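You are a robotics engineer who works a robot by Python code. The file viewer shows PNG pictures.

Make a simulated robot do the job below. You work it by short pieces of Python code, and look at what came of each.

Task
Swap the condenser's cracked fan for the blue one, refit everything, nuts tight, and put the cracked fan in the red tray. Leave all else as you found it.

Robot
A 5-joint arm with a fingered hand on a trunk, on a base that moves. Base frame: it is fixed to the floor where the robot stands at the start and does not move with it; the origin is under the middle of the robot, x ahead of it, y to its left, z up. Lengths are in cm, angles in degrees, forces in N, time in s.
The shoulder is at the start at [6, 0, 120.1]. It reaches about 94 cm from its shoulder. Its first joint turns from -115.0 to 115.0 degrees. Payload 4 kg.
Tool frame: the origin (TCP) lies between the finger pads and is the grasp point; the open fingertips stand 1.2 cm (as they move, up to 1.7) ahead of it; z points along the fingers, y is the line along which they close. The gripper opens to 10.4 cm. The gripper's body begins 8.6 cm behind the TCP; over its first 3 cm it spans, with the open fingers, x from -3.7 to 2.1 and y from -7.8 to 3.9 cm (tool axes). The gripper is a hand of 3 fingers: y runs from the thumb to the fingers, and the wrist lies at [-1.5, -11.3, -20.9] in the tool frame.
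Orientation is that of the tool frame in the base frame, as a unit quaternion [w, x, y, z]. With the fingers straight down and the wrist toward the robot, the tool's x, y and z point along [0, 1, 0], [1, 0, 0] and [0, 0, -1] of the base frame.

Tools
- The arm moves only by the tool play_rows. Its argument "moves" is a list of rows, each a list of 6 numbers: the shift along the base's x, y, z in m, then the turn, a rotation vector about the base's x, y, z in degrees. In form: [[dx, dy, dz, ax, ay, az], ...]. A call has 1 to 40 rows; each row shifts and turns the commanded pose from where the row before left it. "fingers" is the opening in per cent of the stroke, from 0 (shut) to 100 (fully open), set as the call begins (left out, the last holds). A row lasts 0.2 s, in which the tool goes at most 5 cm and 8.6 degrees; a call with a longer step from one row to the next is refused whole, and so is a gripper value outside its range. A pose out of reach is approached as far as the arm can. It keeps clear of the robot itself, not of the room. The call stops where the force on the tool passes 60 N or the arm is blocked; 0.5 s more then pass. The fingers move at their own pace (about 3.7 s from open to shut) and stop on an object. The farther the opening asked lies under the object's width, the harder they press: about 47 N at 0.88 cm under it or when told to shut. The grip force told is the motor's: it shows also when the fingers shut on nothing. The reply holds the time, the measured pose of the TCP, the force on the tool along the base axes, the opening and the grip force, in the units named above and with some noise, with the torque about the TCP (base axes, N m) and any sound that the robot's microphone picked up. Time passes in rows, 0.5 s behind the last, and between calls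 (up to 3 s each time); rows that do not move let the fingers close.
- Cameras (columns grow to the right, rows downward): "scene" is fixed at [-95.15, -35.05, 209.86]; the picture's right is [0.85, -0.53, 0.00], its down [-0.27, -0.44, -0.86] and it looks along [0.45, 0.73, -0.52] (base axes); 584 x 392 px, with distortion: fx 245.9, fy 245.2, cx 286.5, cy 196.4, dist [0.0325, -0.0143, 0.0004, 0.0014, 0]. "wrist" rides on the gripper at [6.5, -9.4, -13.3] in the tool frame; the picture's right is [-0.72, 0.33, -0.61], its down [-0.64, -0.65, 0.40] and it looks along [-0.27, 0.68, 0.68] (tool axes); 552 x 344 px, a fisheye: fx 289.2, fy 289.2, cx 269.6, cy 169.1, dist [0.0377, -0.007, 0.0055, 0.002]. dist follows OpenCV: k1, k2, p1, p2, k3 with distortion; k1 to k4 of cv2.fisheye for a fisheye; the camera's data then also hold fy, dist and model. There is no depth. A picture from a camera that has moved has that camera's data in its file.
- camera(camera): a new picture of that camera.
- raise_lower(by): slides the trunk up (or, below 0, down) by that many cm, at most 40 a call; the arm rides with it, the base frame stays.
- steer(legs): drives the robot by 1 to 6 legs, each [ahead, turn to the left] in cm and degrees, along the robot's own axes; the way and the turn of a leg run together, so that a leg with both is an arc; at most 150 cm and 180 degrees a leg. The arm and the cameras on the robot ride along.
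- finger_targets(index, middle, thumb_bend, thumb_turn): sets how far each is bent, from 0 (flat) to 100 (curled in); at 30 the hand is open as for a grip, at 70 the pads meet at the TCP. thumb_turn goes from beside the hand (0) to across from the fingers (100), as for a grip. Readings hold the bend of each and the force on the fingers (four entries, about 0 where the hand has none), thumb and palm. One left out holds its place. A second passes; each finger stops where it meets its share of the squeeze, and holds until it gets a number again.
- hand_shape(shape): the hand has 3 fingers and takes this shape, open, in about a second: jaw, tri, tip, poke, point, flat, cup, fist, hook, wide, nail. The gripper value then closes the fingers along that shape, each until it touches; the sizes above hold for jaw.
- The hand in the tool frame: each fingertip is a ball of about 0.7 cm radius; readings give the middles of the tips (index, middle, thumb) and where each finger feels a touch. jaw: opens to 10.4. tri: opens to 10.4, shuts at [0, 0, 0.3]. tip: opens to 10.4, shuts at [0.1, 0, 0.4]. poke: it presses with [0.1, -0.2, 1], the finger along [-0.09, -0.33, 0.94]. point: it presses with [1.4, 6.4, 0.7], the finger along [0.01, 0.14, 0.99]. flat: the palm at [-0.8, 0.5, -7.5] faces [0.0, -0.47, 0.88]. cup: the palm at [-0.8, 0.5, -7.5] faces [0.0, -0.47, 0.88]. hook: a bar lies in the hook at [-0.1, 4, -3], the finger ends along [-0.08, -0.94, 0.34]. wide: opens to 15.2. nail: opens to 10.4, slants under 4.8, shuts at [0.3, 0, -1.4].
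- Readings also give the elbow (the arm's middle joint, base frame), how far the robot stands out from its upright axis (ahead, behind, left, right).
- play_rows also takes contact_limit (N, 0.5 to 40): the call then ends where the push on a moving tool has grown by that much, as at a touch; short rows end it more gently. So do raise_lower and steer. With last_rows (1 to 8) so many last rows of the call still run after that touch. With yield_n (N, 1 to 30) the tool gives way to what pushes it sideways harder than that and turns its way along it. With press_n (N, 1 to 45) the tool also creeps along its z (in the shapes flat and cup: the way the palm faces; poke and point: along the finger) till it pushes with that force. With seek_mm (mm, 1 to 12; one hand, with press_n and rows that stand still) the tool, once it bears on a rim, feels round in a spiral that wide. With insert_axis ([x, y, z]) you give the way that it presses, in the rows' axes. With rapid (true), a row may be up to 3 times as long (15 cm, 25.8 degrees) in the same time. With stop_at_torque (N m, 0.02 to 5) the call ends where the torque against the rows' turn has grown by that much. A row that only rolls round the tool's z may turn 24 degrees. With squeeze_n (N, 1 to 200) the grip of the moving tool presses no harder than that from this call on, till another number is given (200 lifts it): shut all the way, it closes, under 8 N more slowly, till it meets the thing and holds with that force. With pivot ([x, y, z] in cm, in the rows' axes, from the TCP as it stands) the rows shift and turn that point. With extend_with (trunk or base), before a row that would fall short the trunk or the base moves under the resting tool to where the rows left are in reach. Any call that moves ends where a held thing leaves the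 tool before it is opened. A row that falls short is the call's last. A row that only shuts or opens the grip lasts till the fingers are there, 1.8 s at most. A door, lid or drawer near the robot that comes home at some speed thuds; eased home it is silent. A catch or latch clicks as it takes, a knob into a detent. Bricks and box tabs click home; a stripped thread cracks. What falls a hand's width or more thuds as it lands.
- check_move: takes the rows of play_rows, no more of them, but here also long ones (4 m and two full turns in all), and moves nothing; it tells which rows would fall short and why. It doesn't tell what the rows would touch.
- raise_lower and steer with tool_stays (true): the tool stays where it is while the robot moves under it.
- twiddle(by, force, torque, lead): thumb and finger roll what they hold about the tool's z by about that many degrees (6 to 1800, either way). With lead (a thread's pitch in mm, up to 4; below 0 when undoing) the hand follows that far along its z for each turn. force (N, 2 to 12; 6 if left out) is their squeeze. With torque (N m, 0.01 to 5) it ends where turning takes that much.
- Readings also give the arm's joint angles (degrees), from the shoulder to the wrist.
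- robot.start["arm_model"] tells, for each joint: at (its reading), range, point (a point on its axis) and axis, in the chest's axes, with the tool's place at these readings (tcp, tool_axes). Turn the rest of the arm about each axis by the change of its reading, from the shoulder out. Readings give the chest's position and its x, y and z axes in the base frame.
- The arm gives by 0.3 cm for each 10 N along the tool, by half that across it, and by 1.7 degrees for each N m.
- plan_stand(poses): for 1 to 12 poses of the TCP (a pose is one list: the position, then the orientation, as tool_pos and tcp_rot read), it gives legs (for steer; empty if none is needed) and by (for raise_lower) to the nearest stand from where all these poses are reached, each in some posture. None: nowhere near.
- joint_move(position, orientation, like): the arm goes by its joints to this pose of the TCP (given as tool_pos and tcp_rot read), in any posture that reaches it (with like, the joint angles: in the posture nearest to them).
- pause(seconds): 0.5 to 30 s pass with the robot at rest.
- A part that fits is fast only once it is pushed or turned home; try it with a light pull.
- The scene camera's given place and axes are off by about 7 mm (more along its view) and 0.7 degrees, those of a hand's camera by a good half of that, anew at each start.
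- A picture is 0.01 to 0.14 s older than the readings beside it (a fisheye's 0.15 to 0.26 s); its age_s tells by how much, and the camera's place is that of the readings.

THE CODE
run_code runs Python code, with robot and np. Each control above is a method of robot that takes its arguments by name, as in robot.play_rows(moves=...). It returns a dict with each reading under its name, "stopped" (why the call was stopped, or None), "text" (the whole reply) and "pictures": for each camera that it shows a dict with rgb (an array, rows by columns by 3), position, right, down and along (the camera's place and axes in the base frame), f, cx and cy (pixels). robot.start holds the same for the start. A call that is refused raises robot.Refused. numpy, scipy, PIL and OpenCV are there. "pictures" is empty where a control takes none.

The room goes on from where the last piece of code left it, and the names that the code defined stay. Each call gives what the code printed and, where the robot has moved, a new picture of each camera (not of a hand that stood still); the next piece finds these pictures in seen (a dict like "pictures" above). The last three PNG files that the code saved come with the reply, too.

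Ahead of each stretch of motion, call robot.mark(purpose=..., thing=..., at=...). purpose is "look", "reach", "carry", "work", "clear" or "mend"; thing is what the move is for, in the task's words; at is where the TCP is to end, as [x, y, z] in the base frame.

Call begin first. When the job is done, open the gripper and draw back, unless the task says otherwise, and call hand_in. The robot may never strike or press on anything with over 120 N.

Request:
begin()

```text
The code runs in /workdir/runs/start0.
t: 0.0
tool_pos: [10.89, 28.62, 75.32]
tcp_rot: [-0.478, 0.872, -0.1, 0.034]
ft_force: [0.9, 0.9, 0.5]
wrist_torque: [-0.01, 0.0, 0.01]
finger_gap: 10.37
grasp_force: 0.0
shape: jaw
bend: [30.0, 30.0, 30.0, 97.0]
finger forces: [0.0, 0.1, 0.1, 0.0, 0.0, 0.0]
fingertips: [[0.54, 5.79, 0.29], [-1.11, 5.9, 0.39], [-0.02, -5.89, 0.17]]
joint angles: [96.2, 142.8, 0.0, 142.0, 0.0, -84.4, 6.1]
elbow: [4.11, -17.41, 90.92]
trunk travel left (down, up): [-71.4, 27.6]
robot x, y, heading: [-0.07, -0.03, -0.0]
stands out: [28.6, 28.6, 33.0, 32.6]
chest position: [0.1, 0.07, 120.06]
chest axes: [[1.0, 0.0, 0.0], [0.0, 1.0, -0.0001], [0.0, 0.0001, 1.0]]
at 0 s; pictures: scene, wrist
```

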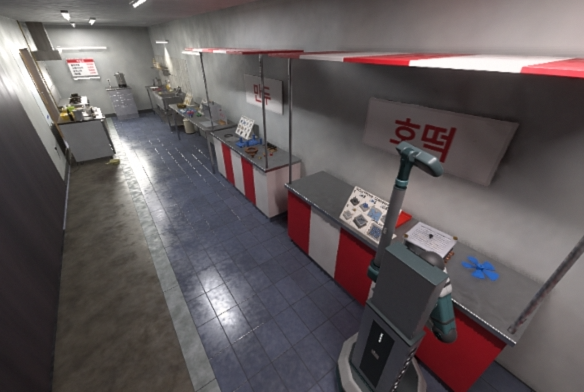

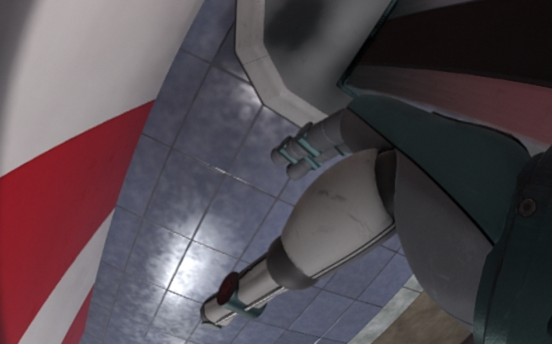

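```python
import json
from PIL import Image
s=robot.start
for k,v in s.items():
    if k not in('pictures','text'): print(k,v)
for c,p in s['pictures'].items():
    print(c,{k:v for k,v in p.items() if k!='rgb'})
im=Image.fromarray(s['pictures']['scene']['rgb'])
im.crop((320,150,540,320)).resize((1320,1020),Image.LANCZOS).save('a.png')
```

```text
stopped None
t 0.0
tool_pos [10.89, 28.62, 75.32]
tcp_rot [-0.478, 0.872, -0.1, 0.034]
ft_force [0.9, 0.9, 0.5]
wrist_torque [-0.01, 0.0, 0.01]
finger_gap 10.37
grasp_force 0.0
shape jaw
bend [30.0, 30.0, 30.0, 97.0]
finger forces [0.0, 0.1, 0.1, 0.0, 0.0, 0.0]
fingertips [[0.54, 5.79, 0.29], [-1.11, 5.9, 0.39], [-0.02, -5.89, 0.17]]
joint angles [96.2, 142.8, 0.0, 142.0, 0.0, -84.4, 6.1]
elbow [4.11, -17.41, 90.92]
trunk travel left (down, up) [-71.4, 27.6]
robot x, y, heading [-0.07, -0.03, -0.0]
stands out [28.6, 28.6, 33.0, 32.6]
chest position [0.1, 0.07, 120.06]
chest axes [[1.0, 0.0, 0.0], [0.0, 1.0, -0.0001], [0.0, 0.0001, 1.0]]
arm_model {'at': [96.24, 142.78, 0.0, 141.99, 0.0, -84.36, 6.06], 'range': [[-112.0, 112.0], [-18.0, 155.0], [0.0, 0.0], [2.0, 147.0], [0.0, 0.0], [-115.0, 115.0], [-172.0, 172.0]], 'point': [[6.0, -0.01, -9.99], [6.0, -0.01, 0.01], [5.33, -6.13, -8.1], [4.09, -17.45, -29.28], [5.39, -5.6, -30.0], [7.92, 17.58, -23.85], [8.19, 20.01, -30.41]], 'axis': [[0.0, 0.0001, -1.0], [0.9941, -0.1087, 0.0], [0.0, 0.0, 0.0], [0.9941, -0.1087, 0.0], [0.0, 0.0, 0.0], [0.9941, -0.1087, 0.0], [0.0379, 0.3467, -0.9372]], 'slides': [False, False, False, False, False, False, False], 'tcp': [11.02, 28.66, -44.74], 'tool_axes': [[0.9778, -0.2064, -0.0368], [-0.1419, -0.5221, -0.841], [0.1544, 0.8276, -0.5397]]}
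scene {'position': array([-95.15, -35.05, 209.86]), 'right': array([ 0.8484, -0.5293,  0.    ]), 'down': array([-0.273 , -0.4376, -0.8567]), 'along': array([ 0.4535,  0.7269, -0.5158]), 'f': 245.9, 'cx': 286.5, 'cy': 196.4, 'fy': 245.2, 'dist': array([ 0.0325, -0.0143,  0.0004,  0.0014,  0.    ]), 'model': 'radial', 'age_s': 0.052}
wrist {'position': array([16.62, 21.26, 90.03]), 'right': array([-0.8442, -0.5295,  0.0836]), 'down': array([-0.4715,  0.8077,  0.3542]), 'along': array([-0.2551,  0.2595, -0.9314]), 'f': 289.2, 'cx': 269.6, 'cy': 169.1, 'fy': 289.2, 'dist': array([ 0.0377, -0.007 ,  0.0055,  0.002 ]), 'model': 'fisheye', 'age_s': 0.214}
at 0 s; pictures: a.png
```

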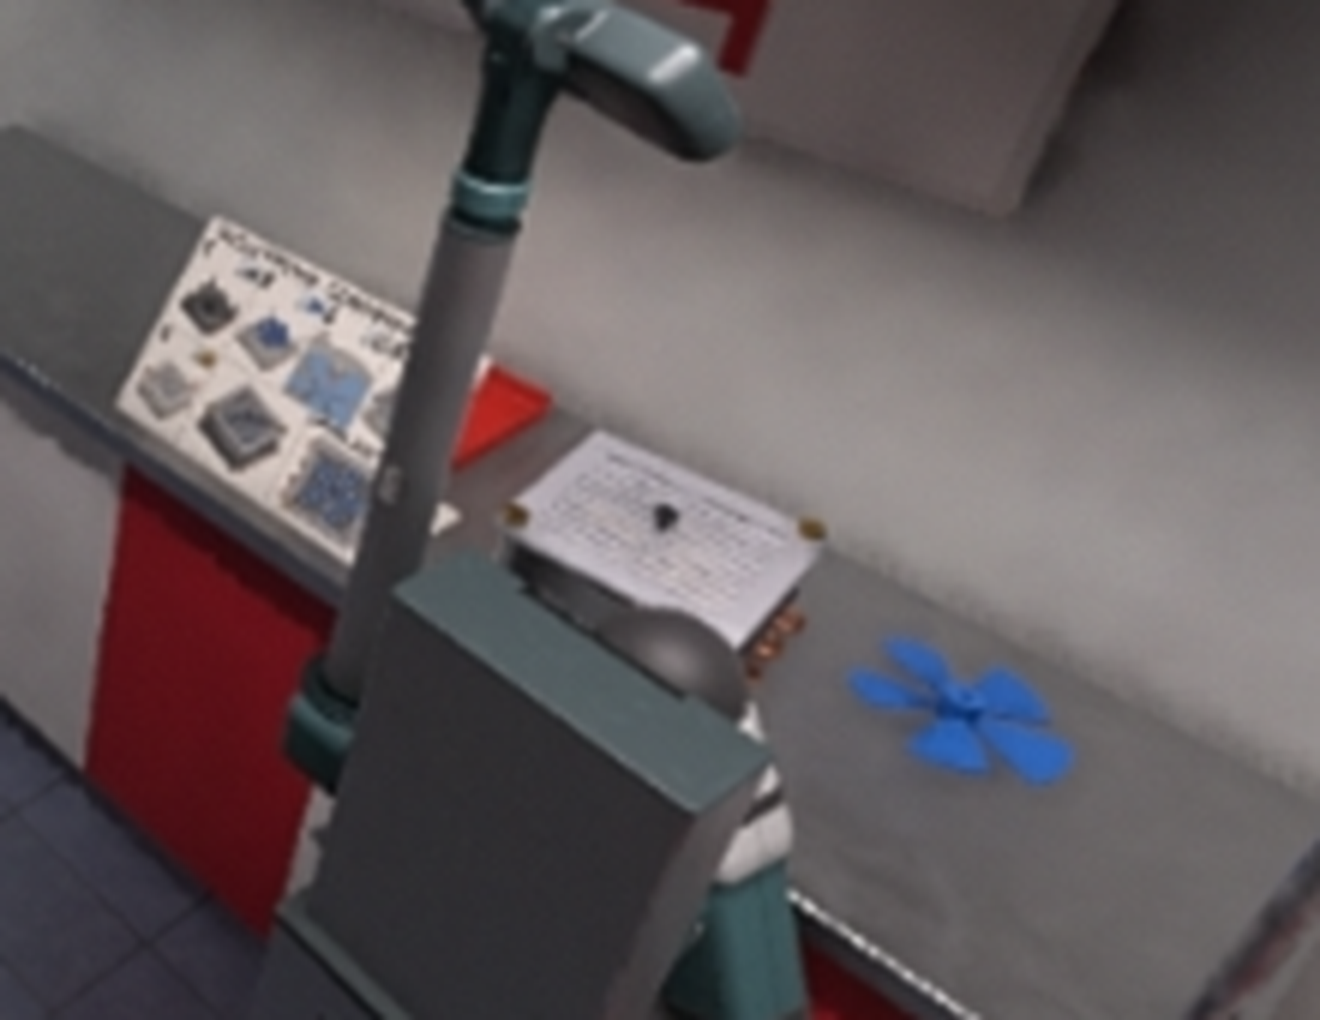

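```python
import cv2
from scipy.spatial.transform import Rotation as Rot
from PIL import ImageDraw
np.set_printoptions(precision=2,suppress=True,linewidth=160)
def K_(p): return np.array([[p['f'],0,p['cx']],[0,p.get('fy',p['f']),p['cy']],[0,0,1.]])
def Rc(p): return np.array([p['right'],p['down'],p['along']],float).T
def ray(p,u,v):
    pt=np.array([[[u,v]]],float)
    if p['model']=='fisheye': x=cv2.fisheye.undistortPoints(pt,K_(p),np.array(p['dist'],float))[0,0]
    else: x=cv2.undistortPoints(pt,K_(p),np.array(p['dist'],float))[0,0]
    d=Rc(p)@np.array([x[0],x[1],1]); return np.array(p['position'],float),d/np.linalg.norm(d)
def onz(p,u,v,z):
    o,d=ray(p,u,v); return o+d*(z-o[2])/d[2]
def proj(p,P):
    P=np.atleast_2d(np.array(P,float)); X=(P-p['position'])@Rc(p)
    if p['model']=='fisheye': uv=cv2.fisheye.projectPoints(X[None],np.zeros(3),np.zeros(3),K_(p),np.array(p['dist'],float))[0][0]
    else: uv=cv2.projectPoints(X,np.zeros(3),np.zeros(3),K_(p),np.array(p['dist'],float))[0][:,0]
    return uv
def tri(obs):
    A=np.zeros((3,3));b=np.zeros(3)
    for p,u,v in obs:
        o,d=ray(p,u,v);M=np.eye(3)-np.outer(d,d);A+=M;b+=M@o
    X=np.linalg.solve(A,b)
    return X,[np.round(proj(p,X)[0]-[u,v],1) for p,u,v in obs]
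def crop(p,box,s,name):
    im=Image.fromarray(p['rgb'] if isinstance(p,dict) else p).crop(box)
    im=im.resize((int(im.width*s),int(im.height*s)),Image.BICUBIC); im.save(name)
def q2R(q): return Rot.from_quat([q[1],q[2],q[3],q[0]])
def R2q(R):
    q=R.as_quat(); return [q[3],q[0],q[1],q[2]]
def avg(cam,n=6):
    ps=[robot.camera(camera=cam)['pictures'][cam] for i in range(n)]
    p=dict(ps[-1]); p['rgb']=np.mean([q['rgb'] for q in ps],0).round().astype(np.uint8)
    for k in('position','right','down','along'): p[k]=np.mean([q[k] for q in ps],0)
    return p
r=robot.camera(camera='scene'); print(r['text'])
S0=r['pictures']['scene']
crop(S0,(270,130,584,392),4,'a.png')
```

```text
taken
at 0 s; pictures: a.png
```

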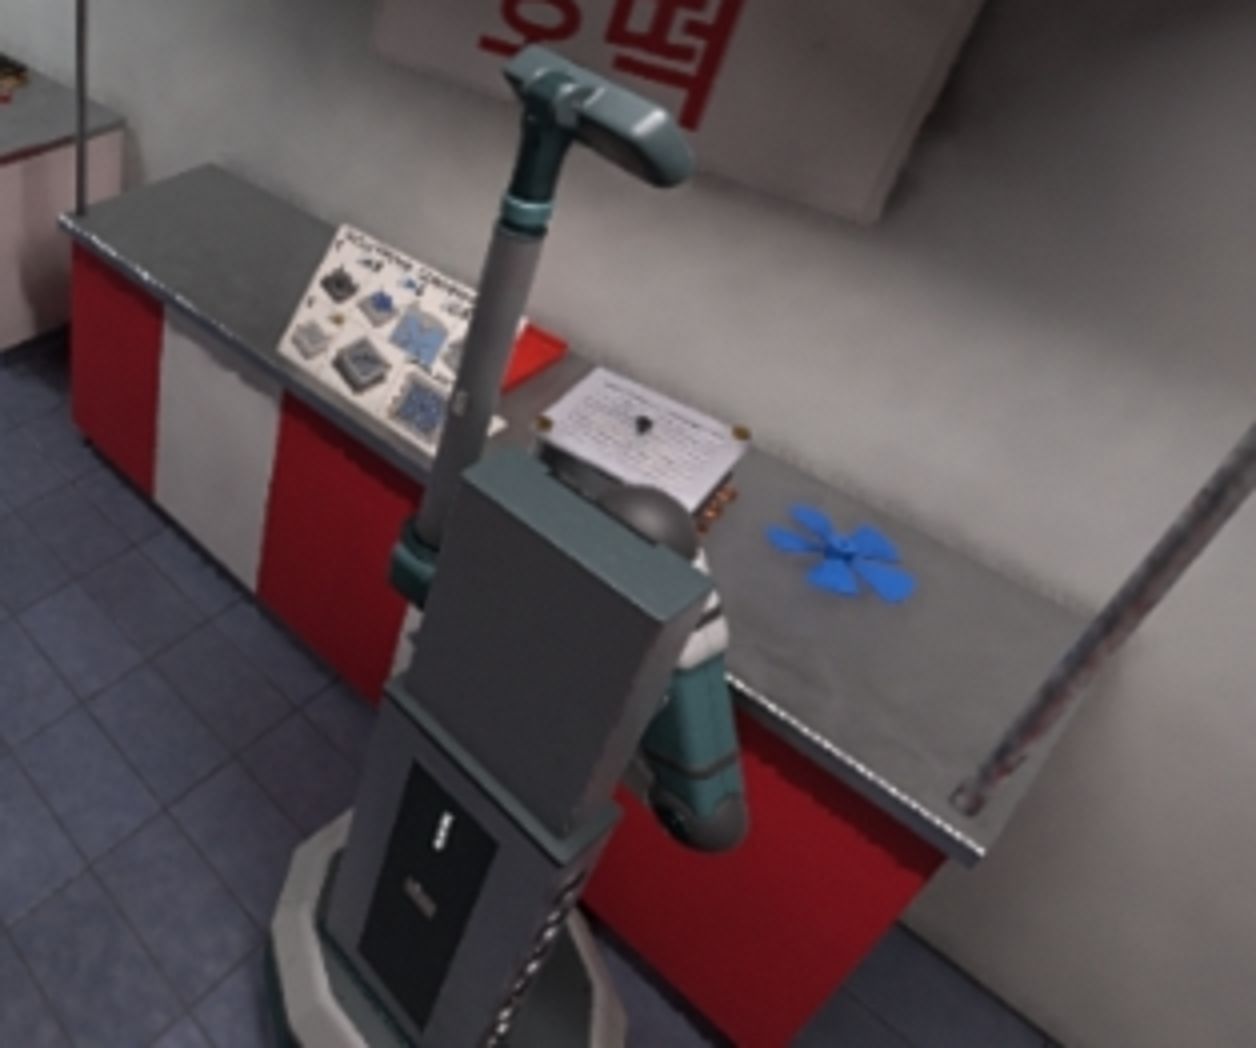

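```python
f=lambda x,y:(270+x/4-.5,130+y/4-.5)
print('wall floor',onz(S0,*f(905,922),0),onz(S0,*f(1050,1045),0))
print('plinth',onz(S0,*f(90,447),0),onz(S0,*f(380,712),0), onz(S0,*f(720,1045),0))
W0=robot.start['pictures']['wrist']
for z in (75,80,85,90,95):
    print(z,'front L',onz(S0,*f(60,218),z),'front R',onz(S0,*f(985,853),z),'back L',onz(S0,*f(213,165),z),'backR',onz(S0,*f(1090,615),z),'fan',onz(S0,*f(842,552),z+1),'tray',onz(S0,*f(567,347),z+3))
for z in (90,95,100,105):
    print(z,[onz(S0,*f(*a),z) for a in [(600,367),(752,433),(695,513),(537,425),(643,428),(544,424),(741,433)]])
print([onz(W0,*a,0) for a in [(205,2),(150,110),(85,335)]])
```

```text
wall floor [ 96.31 -34.85  -0.  ] [ 95.01 -58.22   0.  ]
plinth [ 36.75 163.22   0.  ] [44.08 49.93  0.  ] [ 45.51 -27.18   0.  ]
75 front L [ 36.26 179.98  75.  ] front R [ 46.49 -36.49  75.  ] back L [ 96.84 184.73  75.  ] backR [107.45 -28.76  75.  ] fan [86.51 -0.93 76.  ] tray [98.41 61.03 78.  ]
80 front L [ 31.39 172.    80.  ] front R [ 41.24 -36.44  80.  ] back L [ 89.72 176.58  80.  ] backR [ 99.94 -29.    80.  ] fan [79.73 -2.2  81.  ] tray [91.07 57.39 83.  ]
85 front L [ 26.52 164.03  85.  ] front R [ 35.99 -36.38  85.  ] back L [ 82.6  168.43  85.  ] backR [ 92.43 -29.23  85.  ] fan [72.94 -3.48 86.  ] tray [83.73 53.75 88.  ]
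90 front L [ 21.65 156.06  90.  ] front R [ 30.74 -36.33  90.  ] back L [ 75.49 160.28  90.  ] backR [ 84.91 -29.46  90.  ] fan [66.16 -4.75 91.  ] tray [76.39 50.1  93.  ]
95 front L [ 16.77 148.09  95.  ] front R [ 25.49 -36.28  95.  ] back L [ 68.37 152.14  95.  ] backR [ 77.4 -29.7  95. ] fan [59.37 -6.03 96.  ] tray [69.05 46.46 98.  ]
90 [array([80.19, 44.59, 90.  ]), array([85.01, 18.11, 90.  ]), array([56.36, 12.18, 90.  ]), array([53.91, 39.82, 90.  ]), array([69.62, 29.19, 90.  ]), array([55.25, 39.33, 90.  ]), array([83.33, 19.15, 90.  ])]
95 [array([72.87, 41.27, 95.  ]), array([77.49, 15.9 , 95.  ]), array([50.04, 10.21, 95.  ]), array([47.69, 36.7 , 95.  ]), array([62.74, 26.51, 95.  ]), array([48.98, 36.23, 95.  ]), array([75.88, 16.89, 95.  ])]
100 [array([ 65.56,  37.95, 100.  ]), array([ 69.98,  13.68, 100.  ]), array([ 43.72,   8.24, 100.  ]), array([ 41.47,  33.57, 100.  ]), array([ 55.87,  23.83, 100.  ]), array([ 42.71,  33.12, 100.  ]), array([ 68.43,  14.62, 100.  ])]
105 [array([ 58.24,  34.63, 105.  ]), array([ 62.46,  11.46, 105.  ]), array([ 37.4 ,   6.27, 105.  ]), array([ 35.26,  30.45, 105.  ]), array([ 49.  ,  21.15, 105.  ]), array([ 36.43,  30.02, 105.  ]), array([ 60.99,  12.36, 105.  ])]
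[array([36.88, 11.02,  0.  ]), array([35.62, 48.56,  0.  ]), array([ 27.81, 179.27,   0.  ])]
at 0 s; pictures: none, as the robot has not moved
```

```python
from scipy.optimize import least_squares
AM=robot.start['arm_model']
def fk(q,chest=(0,0,120.06),head=0,full=False):
    R=np.eye(3);t=np.zeros(3);pts=[]
    for i in range(7):
        a=np.array(AM['axis'][i]);p=np.array(AM['point'][i])
        pts.append(R@p+t)
        if np.linalg.norm(a)<.5: continue
        Ri=Rot.from_rotvec(a/np.linalg.norm(a)*np.radians(q[i]-AM['at'][i])).as_matrix()
        t=R@(p-Ri@p)+t;R=R@Ri
    H=Rot.from_euler('z',head,degrees=True).as_matrix()
    P=H@(R@np.array(AM['tcp'])+t)+chest; T=H@R@np.array(AM['tool_axes']).T
    if full: return P,T,np.array(pts)@H.T+chest
    return P,T
print(fk([0,0,0,0,0,0,0],full=True))
print(fk([0,90,0,0,0,0,0],full=True))
def Rdown(yaw): return Rot.from_euler('z',yaw,degrees=True)*Rot.from_matrix(np.array([[0,1,0],[1,0,0],[0,0,-1]]).T)
def ikz(P,zdir=(0,0,-1),chest=(0,0,120.06),head=0,q0=(0,60,80,10,0)):
    zdir=np.array(zdir,float);zdir/=np.linalg.norm(zdir)
    ex=lambda x:[x[0],x[1],0,x[2],0,x[3],x[4]]
    def f(x):
        p,T=fk(ex(x),chest,head); return np.r_[p-P,30*(T[:,2]-zdir)]
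    r=least_squares(f,q0,bounds=([-112,-18,2,-115,-172],[112,155,147,115,172]))
    p,T=fk(ex(r.x),chest,head)
    return np.array(ex(r.x)),Rot.from_matrix(T),np.linalg.norm(r.fun)
for P in [(49,36,97),(76,17,97),(62,26,100),(76,-3,85),(35,25,115),(25,35,112)]:
  for h in (120,130,140):
    q,R,e=ikz(np.array(P),chest=(0,0,h)); y=R.as_matrix()[:,1]
    print(P,h,q,round(e,2),np.degrees(np.arctan2(y[1],y[0])).round(1))
```

```text
(array([  9.54,   1.49, 213.  ]), array([[ 0. , -0.8,  0.6],
       [ 1. , -0. , -0. ],
       [ 0. ,  0.6,  0.8]]), array([[  6.  ,  -0.01, 110.07],
       [  6.  ,  -0.01, 120.07],
       [  6.  ,  -0.01, 130.25],
       [  9.74,  -0.02, 154.01],
       [  6.01,  -0.01, 165.35],
       [  6.  ,  -0.02, 189.46],
       [  6.01,  -0.02, 196.47]]))
(array([ 98.93,   1.5 , 116.53]), array([[ 0. ,  0.6,  0.8],
       [ 1. , -0. ,  0. ],
       [ 0. ,  0.8, -0.6]]), array([[  6.  ,  -0.01, 110.07],
       [  6.  ,  -0.01, 120.07],
       [ 16.18,  -0.01, 120.07],
       [ 39.94,  -0.01, 116.33],
       [ 51.28,  -0.01, 120.06],
       [ 75.39,  -0.01, 120.06],
       [ 82.39,  -0.01, 120.06]]))
(49, 36, 97) 120 [-38.4   34.78   0.   112.54   0.    -4.32  -0.01] 0.0 38.4
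(49, 36, 97) 130 [-38.4   49.01   0.   109.17   0.   -15.17  -0.01] 0.0 38.4
(49, 36, 97) 140 [-38.4   64.38   0.   101.11   0.   -22.49  -0.01] 0.0 38.4
(76, 17, 97) 120 [-12.46  55.41   0.    71.44   0.    16.15  -0.01] 0.0 12.5
(76, 17, 97) 130 [-12.46  66.74   0.    67.47   0.     8.78  -0.01] 0.0 12.5
(76, 17, 97) 140 [-12.45  80.88   0.    56.94   0.     5.17  -0.01] 0.0 12.5
(62, 26, 100) 120 [-23.51  37.69   0.    99.9    0.     5.41  -0.01] 0.0 23.5
(62, 26, 100) 130 [-23.51  49.95   0.    97.97   0.    -4.92  -0.01] 0.0 23.5
(62, 26, 100) 140 [-23.51  63.95   0.    91.28   0.   -12.23  -0.01] 0.0 23.5
(76, -3, 85) 120 [ 3.68 66.35  0.   72.58  0.    4.07 -0.01] 0.0 -3.7
(76, -3, 85) 130 [ 3.68 80.82  0.   61.56  0.    0.62 -0.01] 0.0 -3.7
(76, -3, 85) 140 [  3.68 100.1    0.    39.22   0.     3.68  -0.01] 0.0 -3.7
(35, 25, 115) 120 [-38.52 -12.76   0.   139.13   0.    16.64  -0.01] 0.0 38.5
(35, 25, 115) 130 [-38.52   1.66   0.   145.85   0.    -4.51  -0.01] 0.0 38.5
(35, 25, 115) 140 [-38.51  22.34   0.   146.45   0.   -25.79  -0.01] 0.0 38.5
(25, 35, 112) 120 [-59.34  -6.6    0.   139.16   0.    10.44  -0.  ] 0.0 59.3
(25, 35, 112) 130 [-59.34   9.27   0.   143.97   0.   -10.24  -0.  ] 0.0 59.3
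(25, 35, 112) 140 [-59.34  29.83   0.   142.67   0.   -29.5   -0.  ] 0.0 59.3
at 0 s; pictures: none, as the robot has not moved
```

```python
CP=np.array([6.5,-9.4,-13.3]); 
T0=q2R(robot.start['tcp_rot']).as_matrix()
CR=T0.T@Rc(W0); CP0=T0.T@(W0['position']-robot.start['tool_pos']); print(CR.T,CP0)
def vcam(P,R):
    T=R.as_matrix(); p=dict(W0); M=T@CR
    p.update(position=np.array(P)+T@CP,right=M[:,0],down=M[:,1],along=M[:,2]); return p
q0=np.array(robot.start['joint angles'])
for P,h in [((33,27,112),135),((30,30,110),135)]:
    q1,R,e=ikz(np.array(P),chest=(0,0,h)); print(q1,e)
    for a in np.linspace(0,1,11):
        p,T,pts=fk(q0+(q1-q0)*a,(0,0,h),full=True); print(round(a,1),p,pts[3],pts[5])
    print(proj(vcam(P,R),[(49,36,95),(76,17,95),(73,41,95),(50,10,95),(76,-3,83),(80,65,83),(36,48,83),(34,92,83),(48,92,108),(48,48,108)]))
print([onz(S0,*f(*a),z) for a,z in [((277,350),83),((435,460),83),((342,224),105),((342,224),100),((528,320),105),((528,320),100),((500,425),84)]])
```

```text
[[-0.72  0.33 -0.61]
 [-0.64 -0.65  0.4 ]
 [-0.27  0.68  0.68]] [  6.59  -9.33 -13.15]
[-42.75  17.84   0.   147.     0.   -21.81  -0.01] 0.018854809325665904
0.0 [11.   28.67 90.27] [  4.1  -17.44 105.71] [  7.91  17.59 111.16]
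0.1 [ 4.96 21.41 86.29] [  9.14 -23.26 110.2 ] [  4.37  12.02 108.21]
0.2 [ 2.85 12.87 83.79] [ 16.4  -26.3  115.87] [  3.74   5.7  106.52]
0.3 [ 4.72  4.83 82.83] [ 24.42 -25.86 122.44] [  6.02  -0.04 106.14]
0.4 [ 9.94 -1.1  83.4 ] [ 31.59 -21.96 129.6 ] [ 10.61  -3.97 107.07]
0.5 [17.23 -3.76 85.45] [ 36.44 -15.34 137.03] [ 16.48  -5.29 109.24]
0.6 [24.99 -2.63 88.86] [ 38.02  -7.31 144.35] [ 22.34  -3.73 112.53]
0.7 [31.57  2.09 93.44] [ 36.03   0.54 151.24] [ 26.92   0.38 116.77]
0.8 [35.58  9.53 98.99] [ 30.94   6.65 157.36] [ 29.25   6.2  121.74]
0.9 [ 36.14  18.36 105.27] [ 23.84   9.81 162.41] [ 28.83  12.56 127.21]
1.0 [ 33.01  27.01 112.  ] [ 16.25   9.46 166.17] [ 25.71  18.2  132.92]
[[256.12 178.02]
 [383.24 253.55]
 [335.98 148.47]
 [317.21 346.34]
 [364.39 341.92]
 [285.17  91.38]
 [133.7  143.36]
 [114.42 -15.15]
 [215.17 -83.89]
 [282.03  54.59]]
[-49.1   22.44   0.   146.22   0.   -25.65  -0.01] 0.0005581448078983976
0.0 [11.   28.67 90.27] [  4.1  -17.44 105.71] [  7.91  17.59 111.16]
0.1 [ 4.7  21.6  86.34] [  9.37 -23.02 110.01] [  4.21  12.21 108.26]
0.2 [ 2.39 13.2  83.8 ] [ 16.86 -25.77 115.41] [  3.45   6.04 106.52]
0.3 [ 4.18  5.29 82.7 ] [ 25.08 -24.98 121.68] [  5.63   0.47 106.01]
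0.4 [ 9.37 -0.45 83.07] [ 32.38 -20.69 128.52] [ 10.17  -3.28 106.73]
0.5 [16.64 -2.79 84.84] [ 37.29 -13.65 135.66] [ 15.97  -4.36 108.63]
0.6 [24.3  -1.23 87.93] [ 38.84  -5.23 142.76] [ 21.71  -2.51 111.61]
0.7 [30.61  4.   92.19] [ 36.76   2.95 149.53] [ 26.1    1.93 115.52]
0.8 [34.14 11.94 97.44] [ 31.55   9.3  155.65] [ 28.13   8.06 120.18]
0.9 [ 34.    21.17 103.45] [ 24.36  12.63 160.87] [ 27.3   14.66 125.4 ]
1.0 [ 30.  30. 110.] [ 16.75  12.39 164.95] [ 23.72  20.43 130.92]
[[293.07 203.75]
 [405.56 284.83]
 [366.36 177.77]
 [340.78 374.58]
 [378.14 371.52]
 [315.88 116.34]
 [168.8  157.96]
 [154.98  -4.29]
 [261.01 -63.17]
 [330.28  83.43]]
[array([36.64, 89.75, 83.  ]), array([37.64, 47.74, 83.  ]), array([ 58.71,  96.49, 105.  ]), array([ 66.05, 102.76, 100.  ]), array([ 60.42,  50.58, 105.  ]), array([ 67.84,  54.67, 100.  ]), array([55.3, 47.3, 84. ])]
at 0 s; pictures: none, as the robot has not moved
```

```python
ST=dict(robot.start)
def upd(r,show=True):
    global ST
    ST=r
    if show: print('t',r['t'],'pos',r['tool_pos'],'F',r['ft_force'],'T',r['wrist_torque'],'gap',r['finger_gap'],'g',r['grasp_force'],'stop',r['stopped'])
    return r
def cur(): return np.array(ST['tool_pos'],float),q2R(ST['tcp_rot'])
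def rows_from(poses,P0,R0):
    rows=[]
    for P,R in poses:
        rows.append(list(np.r_[(P-P0)/100,(R*R0.inv()).as_rotvec(degrees=True)].astype(float))); P0,R0=P,R
    return rows
ss=lambda x:(lambda y:y*y*(3-2*y))(np.clip(x,0,1))
h=132.06
q1,R1,e=ikz(np.array((46,4,116)),chest=(0,0,h)); print(q1,e)
box=np.array([[x,y,z] for x in(-3.7,8.5) for y in(-11,7.4) for z in(-15,1.5)])
def unfold(h,n=26):
    out=[]
    for s in np.linspace(0,1,n+1):
        a=0.5*s+0.5*ss(s)
        q=q0+(q1-q0)*a; q[0]=q0[0]+(q1[0]-q0[0])*ss((s-.25)/.75)
        p,T=fk(q,(0,0,h)); out.append((p,Rot.from_matrix(T)))
    return out
U=unfold(h)
for p,R in U[::2]:
    B=R.apply(box)+p; print(p,B.min(0),B.max(0))
rows=rows_from(U[1:],*U[0]); print(np.linalg.norm(np.array(rows)[:,:3],axis=1).max(),np.linalg.norm(np.array(rows)[:,3:],axis=1).max())
print(robot.check_move(moves=rows)['text'])
```

```text
[ -3.57   6.19   0.   142.85   0.    -6.04  -0.01] 0.000558144807905128
[11.   28.67 87.33] [ 4.02 10.64 79.98] [ 21.11  36.41 104.82]
[10.58 24.93 85.02] [ 3.68  7.02 77.86] [ 20.69  33.07 102.78]
[ 9.99 19.7  82.54] [ 3.2   2.   75.64] [ 20.1   28.32 100.6 ]
[ 9.24 13.09 80.46] [ 2.6  -4.26 73.91] [19.35 22.24 98.8 ]
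[ 8.22  5.45 79.35] [  2.18 -11.23  73.22] [18.09 15.08 97.88]
[ 7.86 -2.73 79.64] [  3.73 -17.89  74.  ] [16.63  7.07 98.25]
[ 10.23 -10.61  81.57] [  4.83 -25.19  76.41] [ 20.97   0.85 100.16]
[ 16.16 -16.46  85.11] [  8.46 -30.07  80.49] [ 29.22  -3.37 103.49]
[ 24.66 -18.43  89.98] [ 14.88 -30.26  85.94] [ 38.89  -4.69 107.97]
[ 33.43 -15.92  95.69] [ 22.26 -25.37  92.25] [ 47.32  -2.69 113.15]
[ 40.22 -10.09 101.68] [ 28.53 -17.09  98.82] [ 52.49   1.68 118.51]
[ 44.07  -3.32 107.36] [ 32.57  -8.3  105.05] [ 54.12   6.62 123.52]
[ 45.55   1.96 112.26] [ 34.43  -1.86 110.41] [ 53.67  10.52 127.78]
[ 46.   4. 116.] [ 34.49  -0.38 114.5 ] [ 53.62  12.95 131.  ]
0.054694653615588125 8.35773232414283
would fall short: row 2, 3, 4, 5, 6, 7, 8, 9, 10, 11, 12, 13, 14, 15, 16, 17, 18, 19, 20, 21, 22, 23, 24, 25, 26 (row 2: the arm would meet the robot's body; short by 2.1 cm and 1.0 degrees; another posture of the arm reaches the last pose; with extend_with the robot looks for a place from which the rows are in reach)
fingertips at the last pose, as now bent (base frame): [[51.8, 5.0, 103.6], [52.0, 3.3, 103.5], [40.1, 3.6, 103.7]]
at 0 s; pictures: scene, wrist
```

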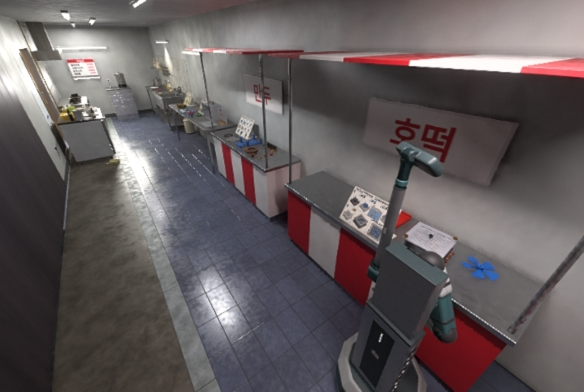

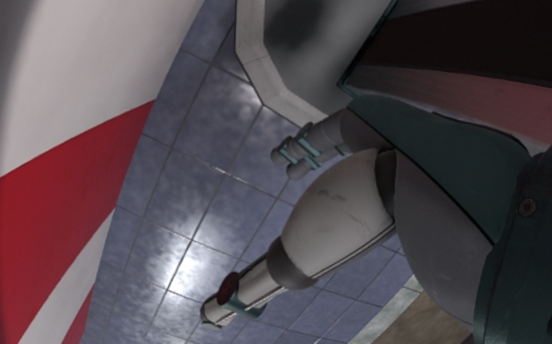

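```python
for z in (70,75,80,85,90): print(z,[onz(S0,*f(*a),z) for a in [(387,687),(567,862),(618,812)]])
for z in (120,125,130,135): print(z,[onz(S0,*f(*a),z) for a in [(463,473),(520,445),(712,585),(662,625)]])
def jpath(qs,h=120.06,step=5):
    out=[]
    for a,b in zip(qs[:-1],qs[1:]):
        a=np.array(a,float);b=np.array(b,float);n=max(1,int(np.ceil(np.abs(b-a).max()/step)))
        for s in np.linspace(0,1,n+1)[(1 if out else 0):]:
            p,T=fk(a+(b-a)*s,(0,0,h)); out.append((p,Rot.from_matrix(T)))
    return out
def chk(U):
    return robot.check_move(moves=rows_from(U[1:],*U[0]))['text'].split('\n')[0]
for j,d in [(0,-10),(0,10),(1,-20),(1,10),(3,-20),(3,4),(5,-25),(5,40),(6,40),(6,-40)]:
    q=q0.copy();q[j]+=d; print(j,d,chk(jpath([q0,q],step=3)))
```

```text
70 [array([ 1.97, 24.11, 70.  ]), array([ 2.08, -7.49, 70.  ]), array([14.43, -7.  , 70.  ])]
75 [array([-1.5 , 21.99, 75.  ]), array([-1.4 , -8.48, 75.  ]), array([10.51, -8.  , 75.  ])]
80 [array([-4.97, 19.88, 80.  ]), array([-4.87, -9.46, 80.  ]), array([ 6.59, -9.01, 80.  ])]
85 [array([-8.45, 17.76, 85.  ]), array([ -8.35, -10.45,  85.  ]), array([  2.68, -10.01,  85.  ])]
90 [array([-11.92,  15.65,  90.  ]), array([-11.83, -11.43,  90.  ]), array([ -1.24, -11.01,  90.  ])]
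120 [array([  0.01,  20.  , 120.  ]), array([ 11.02,  19.64, 120.  ]), array([  8.88,  -6.98, 120.  ]), array([ -1.29,  -7.22, 120.  ])]
125 [array([ -5.28,  16.94, 125.  ]), array([  5.12,  16.6 , 125.  ]), array([  3.09,  -8.54, 125.  ]), array([ -6.52,  -8.77, 125.  ])]
130 [array([-10.58,  13.87, 130.  ]), array([ -0.79,  13.56, 130.  ]), array([ -2.69, -10.1 , 130.  ]), array([-11.74, -10.32, 130.  ])]
135 [array([-15.87,  10.81, 135.  ]), array([ -6.7 ,  10.51, 135.  ]), array([ -8.48, -11.66, 135.  ]), array([-16.96, -11.87, 135.  ])]
0 -10 every row is in reach
0 10 would fall short: row 2, 3, 4 (row 2: the arm would meet the robot's body; short by 0.5 cm and 1.0 degrees; the last pose is in reach with the trunk moved by 5.0 cm; with extend_with the robot looks for a place from which the rows are in reach)
1 -20 would fall short: row 2, 3, 4, 5, 6, 7 (row 2: the arm would meet the robot's body; short by 2.1 cm and 2.0 degrees; another posture of the arm reaches the last pose; with extend_with the robot looks for a place from which the rows are in reach)
1 10 would fall short: row 1, 2, 3, 4 (row 1: the arm would meet the robot's body; short by 2.1 cm and 2.0 degrees; no clear posture reaches the last pose from here; with extend_with the robot looks for a place from which the rows are in reach)
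3 -20 every row is in reach
3 4 would fall short: row 2 (row 2: the arm would meet the robot's body; short by 1.7 cm and 2.0 degrees; the last pose is in reach with the trunk moved by 5.0 cm; with extend_with the robot looks for a place from which the rows are in reach)
5 -25 every row is in reach
5 40 every row is in reach
6 40 every row is in reach
6 -40 every row is in reach
at 0 s; pictures: scene, wrist
```

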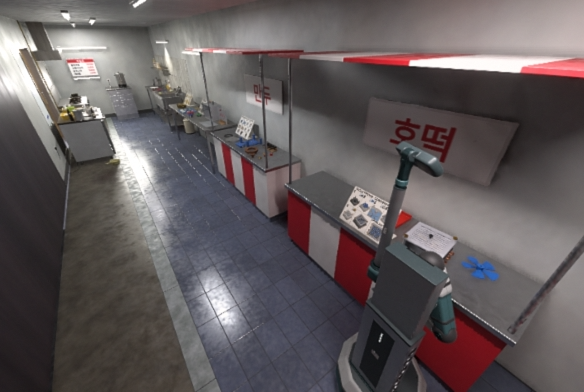

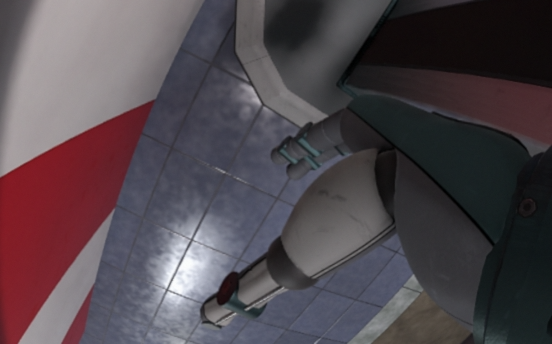

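```python
def unfold(h,n=30,dy=0,de=0,dw=0,dr=0,s0=.25):
    out=[]
    for s in np.linspace(0,1,n+1):
        a=0.4*s+0.6*ss(s)
        q=q0+(q1-q0)*a; q[0]=q0[0]+(q1[0]-q0[0])*ss((s-s0)/(1-s0))
        b=np.sin(np.pi/2*min(1,s/.15))*(1-ss((s-.3)/.5))
        q[0]+=dy*b;q[3]+=de*b;q[5]+=dw*b;q[6]+=dr*b
        p,T=fk(q,(0,0,h)); out.append((p,Rot.from_matrix(T)))
    return out
for kw in [dict(dy=-6),dict(dr=20),dict(de=-10),dict(de=-10,dy=-6),dict(de=-10,dy=-6,dr=20),dict(de=-20,dy=-6,dr=20),dict(de=-10,dy=-6,dw=20)]:
    print(kw,chk(unfold(120.06,**kw)))
```

```text
{'dy': -6} would fall short: row 2, 3, 4, 5, 6, 7, 8, 9, 10, 11, 12, 13, 14, 15, 16, 17, 18, 19, 20, 21, 22, 23, 24, 25, 26, 27, 28, 29, 30 (row 2: the arm would meet the robot's body; short by 1.1 cm and 1.0 degrees; another posture of the arm reaches the last pose; with extend_with the robot looks for a place from which the rows are in reach)
{'dr': 20} would fall short: row 2, 3, 4, 5, 6, 7, 8, 9, 10, 11, 12, 13, 14, 15, 16, 17, 18, 19, 20, 21, 22, 23, 24, 25, 26, 27, 28, 29, 30 (row 2: the arm would meet the robot's body; short by 1.0 cm and 3.0 degrees; another posture of the arm reaches the last pose; with extend_with the robot looks for a place from which the rows are in reach)
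{'de': -10} would fall short: row 2, 3, 4, 5, 6, 7, 8, 9, 10, 11, 12, 13, 14, 15, 16, 17, 18, 19, 20, 21, 22, 23, 24, 25, 26, 27, 28, 29, 30 (row 2: the arm would meet the robot's body; short by 2.1 cm and 2.0 degrees; another posture of the arm reaches the last pose; with extend_with the robot looks for a place from which the rows are in reach)
{'de': -10, 'dy': -6} would fall short: row 2, 3, 4, 5, 6, 7, 8, 9, 10, 11, 12, 13, 14, 15, 16, 17, 18, 19, 20, 21, 22, 23, 24, 25, 26, 27, 28, 29, 30 (row 2: the arm would meet the robot's body; short by 2.4 cm and 3.0 degrees; another posture of the arm reaches the last pose; with extend_with the robot looks for a place from which the rows are in reach)
{'de': -10, 'dy': -6, 'dr': 20} would fall short: row 2, 3, 4, 5, 6, 7, 8, 9, 10, 11, 12, 13, 14, 15, 16, 17, 18, 19, 20, 21, 22, 23, 24, 25, 26, 27, 28, 29, 30 (row 2: the arm would meet the robot's body; short by 2.5 cm and 3.0 degrees; another posture of the arm reaches the last pose; with extend_with the robot looks for a place from which the rows are in reach)
{'de': -20, 'dy': -6, 'dr': 20} would fall short: row 2, 3, 4, 5, 6, 7, 8, 9, 10, 11, 12, 13, 14, 15, 16, 17, 18, 19, 20, 21, 22, 23, 24, 25, 26, 27, 28, 29, 30 (row 2: the arm would meet the robot's body; short by 4.6 cm and 5.0 degrees; another posture of the arm reaches the last pose; with extend_with the robot looks for a place from which the rows are in reach)
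{'de': -10, 'dy': -6, 'dw': 20} would fall short: row 2, 3, 4, 5, 6, 7, 8, 9, 10, 11, 12, 13, 14, 15, 16, 17, 18, 19, 20, 21, 22, 23, 24, 25, 26, 27, 28, 29, 30 (row 2: the arm would meet the robot's body; short by 1.5 cm and 2.0 degrees; another posture of the arm reaches the last pose; with extend_with the robot looks for a place from which the rows are in reach)
at 0 s; pictures: scene, wrist
```

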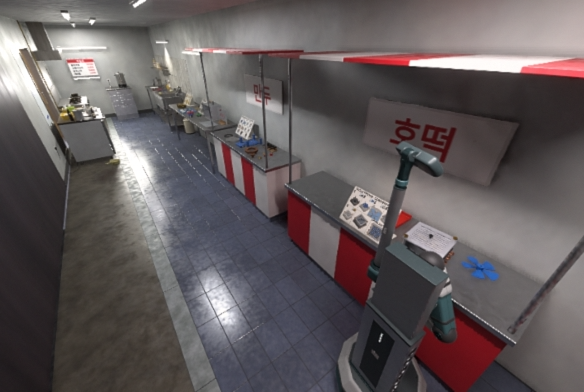

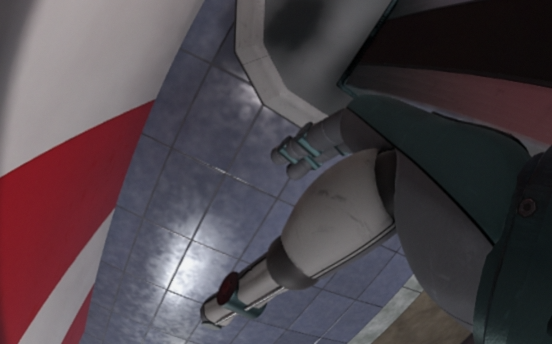

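```python
import re,time
def firstfail(qs,h=None):
    h=h or 120.06
    U=[(lambda p,T:(p,Rot.from_matrix(T)))(*fk(q,(0,0,h))) for q in qs]
    t=chk(U); m=re.search(r'\(row (\d+): ([^;]*);([^;]*)',t)
    return None if not m else (int(m[1]),np.round(qs[int(m[1])]),m[2],m[3])
def lin(a,b,n): return [np.array(a)+(np.array(b)-a)*s for s in np.linspace(0,1,n+1)[1:]]
t0=time.time()
for d in [(0,0,0,0),(0,-20,0,0),(0,-60,0,0),(0,-100,0,0),(-6,-20,0,0),(-15,-10,0,0),(3,-10,0,0),(0,-10,60,0),(0,-10,0,60),(0,-10,60,-60),(0,-10,-25,0),(0,-60,60,0),(-40,0,0,0)]:
    qa=q0+np.array([d[0],0,0,d[1],0,d[2],d[3]]); qb=qa.copy(); qb[1]-=60
    print(d,firstfail([q0]+lin(q0,qa,12)+lin(qa,qb,20)))
print(time.time()-t0)
```

```text
(0, 0, 0, 0) (14, array([ 96., 137.,   0., 142.,   0., -84.,   6.]), "the arm would meet the robot's body", ' short by 2.4 cm and 3.0 degrees')
(0, -20, 0, 0) (14, array([ 96., 137.,   0., 122.,   0., -84.,   6.]), "the arm would meet the robot's body", ' short by 2.8 cm and 3.0 degrees')
(0, -60, 0, 0) (14, array([ 96., 137.,   0.,  82.,   0., -84.,   6.]), "the arm would meet the robot's body", ' short by 3.6 cm and 3.0 degrees')
(0, -100, 0, 0) (13, array([ 96., 140.,   0.,  42.,   0., -84.,   6.]), "the arm would meet the robot's body", ' short by 0.7 cm and 0.0 degrees')
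(-6, -20, 0, 0) (14, array([ 90., 137.,   0., 122.,   0., -84.,   6.]), "the arm would meet the robot's body", ' short by 2.9 cm and 3.0 degrees')
(-15, -10, 0, 0) (14, array([ 81., 137.,   0., 132.,   0., -84.,   6.]), "the arm would meet the robot's body", ' short by 2.5 cm and 2.0 degrees')
(3, -10, 0, 0) (14, array([ 99., 137.,   0., 132.,   0., -84.,   6.]), "the arm would meet the robot's body", ' short by 2.4 cm and 2.0 degrees')
(0, -10, 60, 0) (14, array([ 96., 137.,   0., 132.,   0., -24.,   6.]), "the arm would meet the robot's body", ' short by 2.4 cm and 3.0 degrees')
(0, -10, 0, 60) (14, array([ 96., 137.,   0., 132.,   0., -84.,  66.]), "the arm would meet the robot's body", ' short by 2.5 cm and 2.0 degrees')
(0, -10, 60, -60) (14, array([ 96., 137.,   0., 132.,   0., -24., -54.]), "the arm would meet the robot's body", ' short by 2.4 cm and 3.0 degrees')
(0, -10, -25, 0) (14, array([  96.,  137.,    0.,  132.,    0., -109.,    6.]), "the arm would meet the robot's body", ' short by 2.5 cm and 3.0 degrees')
(0, -60, 60, 0) (14, array([ 96., 137.,   0.,  82.,   0., -24.,   6.]), "the arm would meet the robot's body", ' short by 3.6 cm and 3.0 degrees')
(-40, 0, 0, 0) (6, array([ 76., 143.,   0., 142.,   0., -84.,   6.]), "the arm would meet the robot's body", ' short by 1.4 cm and 3.0 degrees')
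11.325944900512695
at 0 s; pictures: scene, wrist
```

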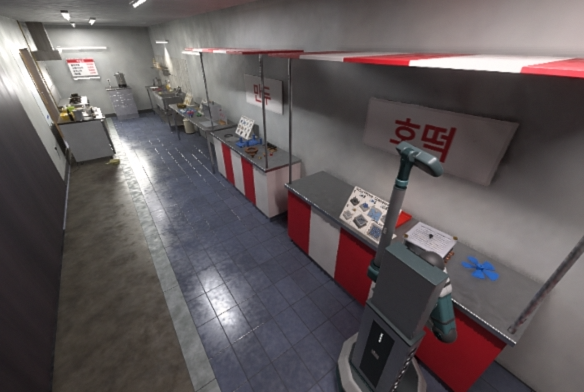

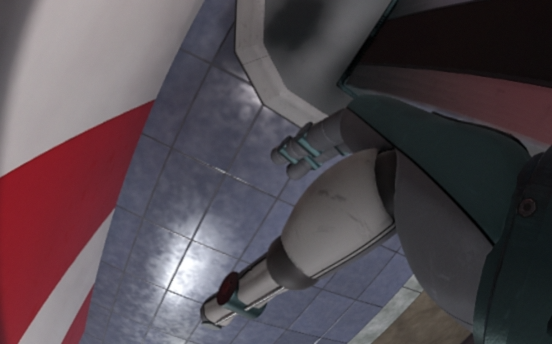

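```python
for d in [(-30,-70,60,0),(-50,-70,60,0),(-20,-40,60,0),(8,-20,0,0),(14,-20,0,0)]:
    qa=q0+np.array([0,0,0,d[1],0,d[2],d[3]]); qc=qa.copy(); qc[0]+=d[0]; qb=qc.copy(); qb[1]-=40
    print(d,firstfail([q0]+lin(q0,qa,12)+lin(qa,qc,10)+lin(qc,qb,13)))
for n in (40,10,7,5,3):
    qb=q0.copy(); qb[1]-=40
    print(n,firstfail([q0]+lin(q0,qb,n)))
```

```text
(-30, -70, 60, 0) (19, array([ 75., 143.,   0.,  72.,   0., -24.,   6.]), "the arm would meet the robot's body", ' short by 0.4 cm and 3.0 degrees')
(-50, -70, 60, 0) (17, array([ 71., 143.,   0.,  72.,   0., -24.,   6.]), "the arm would meet the robot's body", ' short by 0.7 cm and 5.0 degrees')
(-20, -40, 60, 0) (21, array([ 78., 143.,   0., 102.,   0., -24.,   6.]), "the arm would meet the robot's body", ' short by 0.7 cm and 1.0 degrees')
(8, -20, 0, 0) (19, array([102., 143.,   0., 122.,   0., -84.,   6.]), "the arm would meet the robot's body", ' short by 0.3 cm and 1.0 degrees')
(14, -20, 0, 0) (16, array([102., 143.,   0., 122.,   0., -84.,   6.]), "the arm would meet the robot's body", ' short by 0.4 cm and 1.0 degrees')
40 (4, array([ 96., 139.,   0., 142.,   0., -84.,   6.]), "the arm would meet the robot's body", ' short by 0.6 cm and 1.0 degrees')
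10 (1, array([ 96., 139.,   0., 142.,   0., -84.,   6.]), "the arm would meet the robot's body", ' short by 0.6 cm and 1.0 degrees')
7 (1, array([ 96., 137.,   0., 142.,   0., -84.,   6.]), "the arm would meet the robot's body", ' short by 2.2 cm and 2.0 degrees')
5 (1, array([ 96., 135.,   0., 142.,   0., -84.,   6.]), "the arm would meet the robot's body", ' short by 4.3 cm and 5.0 degrees')
3 (1, array([ 96., 129.,   0., 142.,   0., -84.,   6.]), "the arm would meet the robot's body", ' short by 9.4 cm and 10.0 degrees')
at 0 s; pictures: scene, wrist
```

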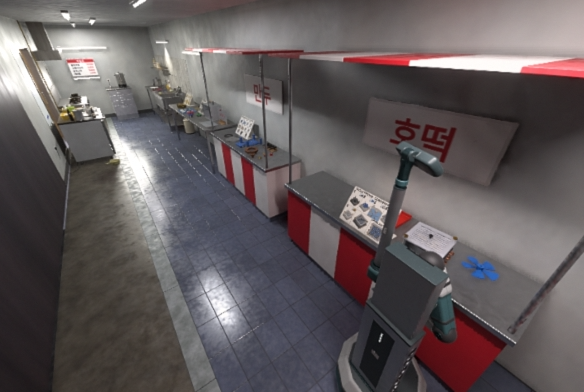

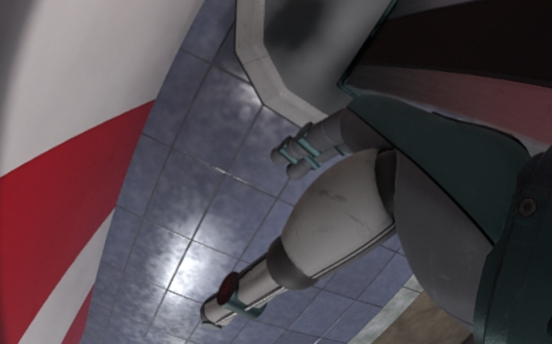

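```python
robot.mark(purpose='reach',thing='condenser cover nut',at=[46,4,116])
r=upd(robot.raise_lower(by=15)); print(r['text'])
h=r['chest position'][2]
q1,R1,e=ikz(np.array((46,4,116)),chest=(0,0,h)); print(q1,e)
print(chk(unfold(h)))
```

```text
t 2.3 pos [11.07, 28.76, 90.16] F [-0.5, 0.9, -0.8] T [0.01, -0.02, 0.01] gap 10.37 g 0.1 stop None
t: 2.3
tool_pos: [11.07, 28.76, 90.16]
tcp_rot: [-0.478, 0.872, -0.1, 0.034]
ft_force: [-0.5, 0.9, -0.8]
wrist_torque: [0.01, -0.02, 0.01]
finger_gap: 10.37
grasp_force: 0.1
shape: jaw
bend: [30.0, 30.0, 30.0, 97.0]
finger forces: [0.0, 0.0, 0.1, 0.0, 0.0, 0.0]
fingertips: [[0.54, 5.79, 0.29], [-1.11, 5.9, 0.39], [-0.02, -5.89, 0.17]]
joint angles: [96.2, 142.8, 0.0, 141.9, 0.0, -84.3, 6.1]
elbow: [4.13, -17.45, 105.82]
trunk travel left (down, up): [-86.4, 12.6]
robot x, y, heading: [-0.07, -0.03, -0.0]
stands out: [28.6, 28.6, 33.0, 32.6]
chest position: [-0.09, 0.01, 134.95]
chest axes: [[1.0, 0.0, 0.0], [0.0, 1.0, -0.0001], [0.0, 0.0001, 1.0]]
[ -3.57  11.51   0.   143.46   0.   -11.97  -0.01] 0.0005581448078984568
would fall short: row 2, 3, 4, 5, 6, 7, 8, 9, 10, 11, 12, 13, 14, 15, 16, 17, 18, 19, 20, 21, 22, 23, 24, 25, 26, 27, 28, 29, 30 (row 2: the arm would meet the robot's body; short by 0.7 cm and 0.0 degrees; another posture of the arm reaches the last pose; with extend_with the robot looks for a place from which the rows are in reach)
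at 2 s; pictures: scene, wrist
```

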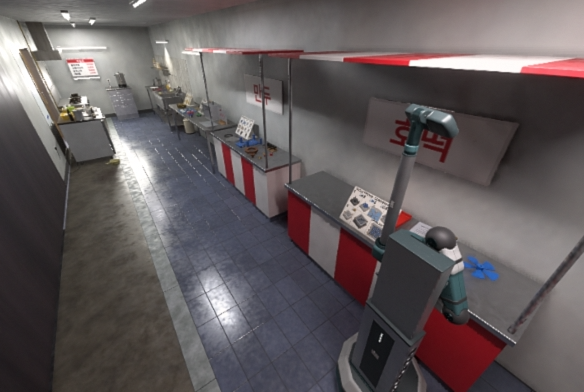

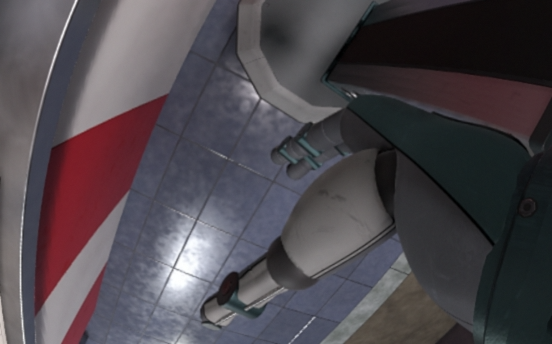

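```python
W1=seen['wrist']
print(tri([(W0,155,99),(W1,167,95)]))
try:
    r=upd(robot.joint_move(position=[46,4,116],orientation=[float(x) for x in R2q(R1)],like=[float(x) for x in q1])); print(r['text'])
except robot.Refused as e: print('refused',e)
```

```text
(array([35.93, 45.39, -2.08]), [array([0.3, 1. ]), array([-0.3, -0.9])])
refused it found no way there; nothing moved
at 2 s; pictures: scene, wrist
```

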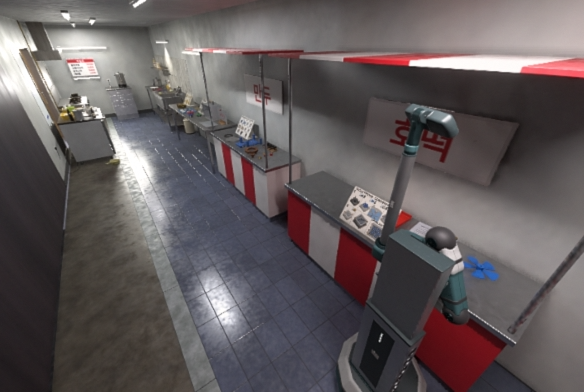

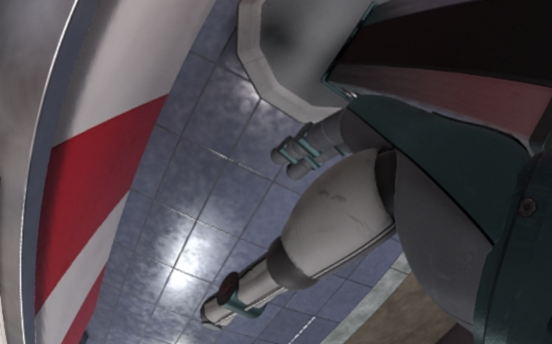

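```python
q0=np.array(ST['joint angles'])
for d in [(-30,-70,60,0),(-15,-10,0,0),(-50,0,0,0),(14,0,0,0),(5,0,0,0)]:
    qa=q0+np.array([0,0,0,d[1],0,d[2],d[3]]); qc=qa.copy(); qc[0]+=d[0]; qb=qc.copy(); qb[1]-=40
    print(d,firstfail([q0]+lin(q0,qa,12)+lin(qa,qc,10)+lin(qc,qb,13),h))
for dp in (-2.5,-1.5,2,5):
    qa=q0+np.array([0,dp,0,-40,0,40,0]); qb=qa.copy(); qb[0]-=60
    print(dp,firstfail([q0]+lin(q0,qa,12)+lin(qa,qb,25),h))
for qq in ([45,70,0,143,0,-45,0],[30,75,0,143,0,-48,0],[60,90,0,143,0,-60,0]):
    print(qq,fk(qq,(0,0,h))[0],np.array([fk(q,(0,0,h))[0] for q in lin(q0,qq,8)]).T)
```

```text
(-30, -70, 60, 0) (20, array([ 72., 143.,   0.,  72.,   0., -24.,   6.]), "the arm would meet the robot's body", ' short by 0.4 cm and 3.0 degrees')
(-15, -10, 0, 0) (24, array([ 81., 137.,   0., 132.,   0., -84.,   6.]), "the arm would meet the robot's body", ' short by 2.9 cm and 3.0 degrees')
(-50, 0, 0, 0) (16, array([ 76., 143.,   0., 142.,   0., -84.,   6.]), "the arm would meet the robot's body", ' short by 1.4 cm and 3.0 degrees')
(14, 0, 0, 0) (16, array([102., 143.,   0., 142.,   0., -84.,   6.]), "the arm would meet the robot's body", ' short by 0.5 cm and 1.0 degrees')
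(5, 0, 0, 0) (24, array([101., 137.,   0., 142.,   0., -84.,   6.]), "the arm would meet the robot's body", ' short by 2.5 cm and 3.0 degrees')
-2.5 (26, array([ 63., 140.,   0., 102.,   0., -44.,   6.]), "the arm would meet the robot's body", ' short by 0.3 cm and 1.0 degrees')
-1.5 (25, array([ 65., 141.,   0., 102.,   0., -44.,   6.]), "the arm would meet the robot's body", ' short by 1.0 cm and 2.0 degrees')
2 (2, array([ 96., 143.,   0., 135.,   0., -78.,   6.]), "the arm would meet the robot's body", ' short by 0.5 cm and 0.0 degrees')
5 (1, array([ 96., 143.,   0., 139.,   0., -81.,   6.]), "the arm would meet the robot's body", ' short by 0.5 cm and 0.0 degrees')
[45, 70, 0, 143, 0, -45, 0] [ 20.1  -11.97  87.52] [[  7.75   5.74   5.08   5.81   7.86  11.08  15.25  20.1 ]
 [ 23.57  17.8   11.7    5.63  -0.06  -5.06  -9.1  -11.97]
 [ 87.    84.61  83.03  82.29  82.39  83.31  85.04  87.52]]
[30, 75, 0, 143, 0, -48, 0] [20.15 -6.43 86.09] [[ 6.96  4.43  3.54  4.31  6.63 10.27 14.91 20.15]
 [23.99 18.54 12.74  7.07  1.96 -2.18 -5.05 -6.43]
 [87.2  84.9  83.3  82.42 82.27 82.85 84.13 86.09]]
[60, 90, 0, 143, 0, -60, 0] [10.92 -5.51 83.1 ] [[ 8.56  6.76  5.66  5.29  5.66  6.75  8.53 10.92]
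 [24.87 20.67 16.2  11.6   6.99  2.52 -1.69 -5.51]
 [87.73 85.72 84.15 83.02 82.35 82.14 82.4  83.1 ]]
at 2 s; pictures: scene, wrist
```

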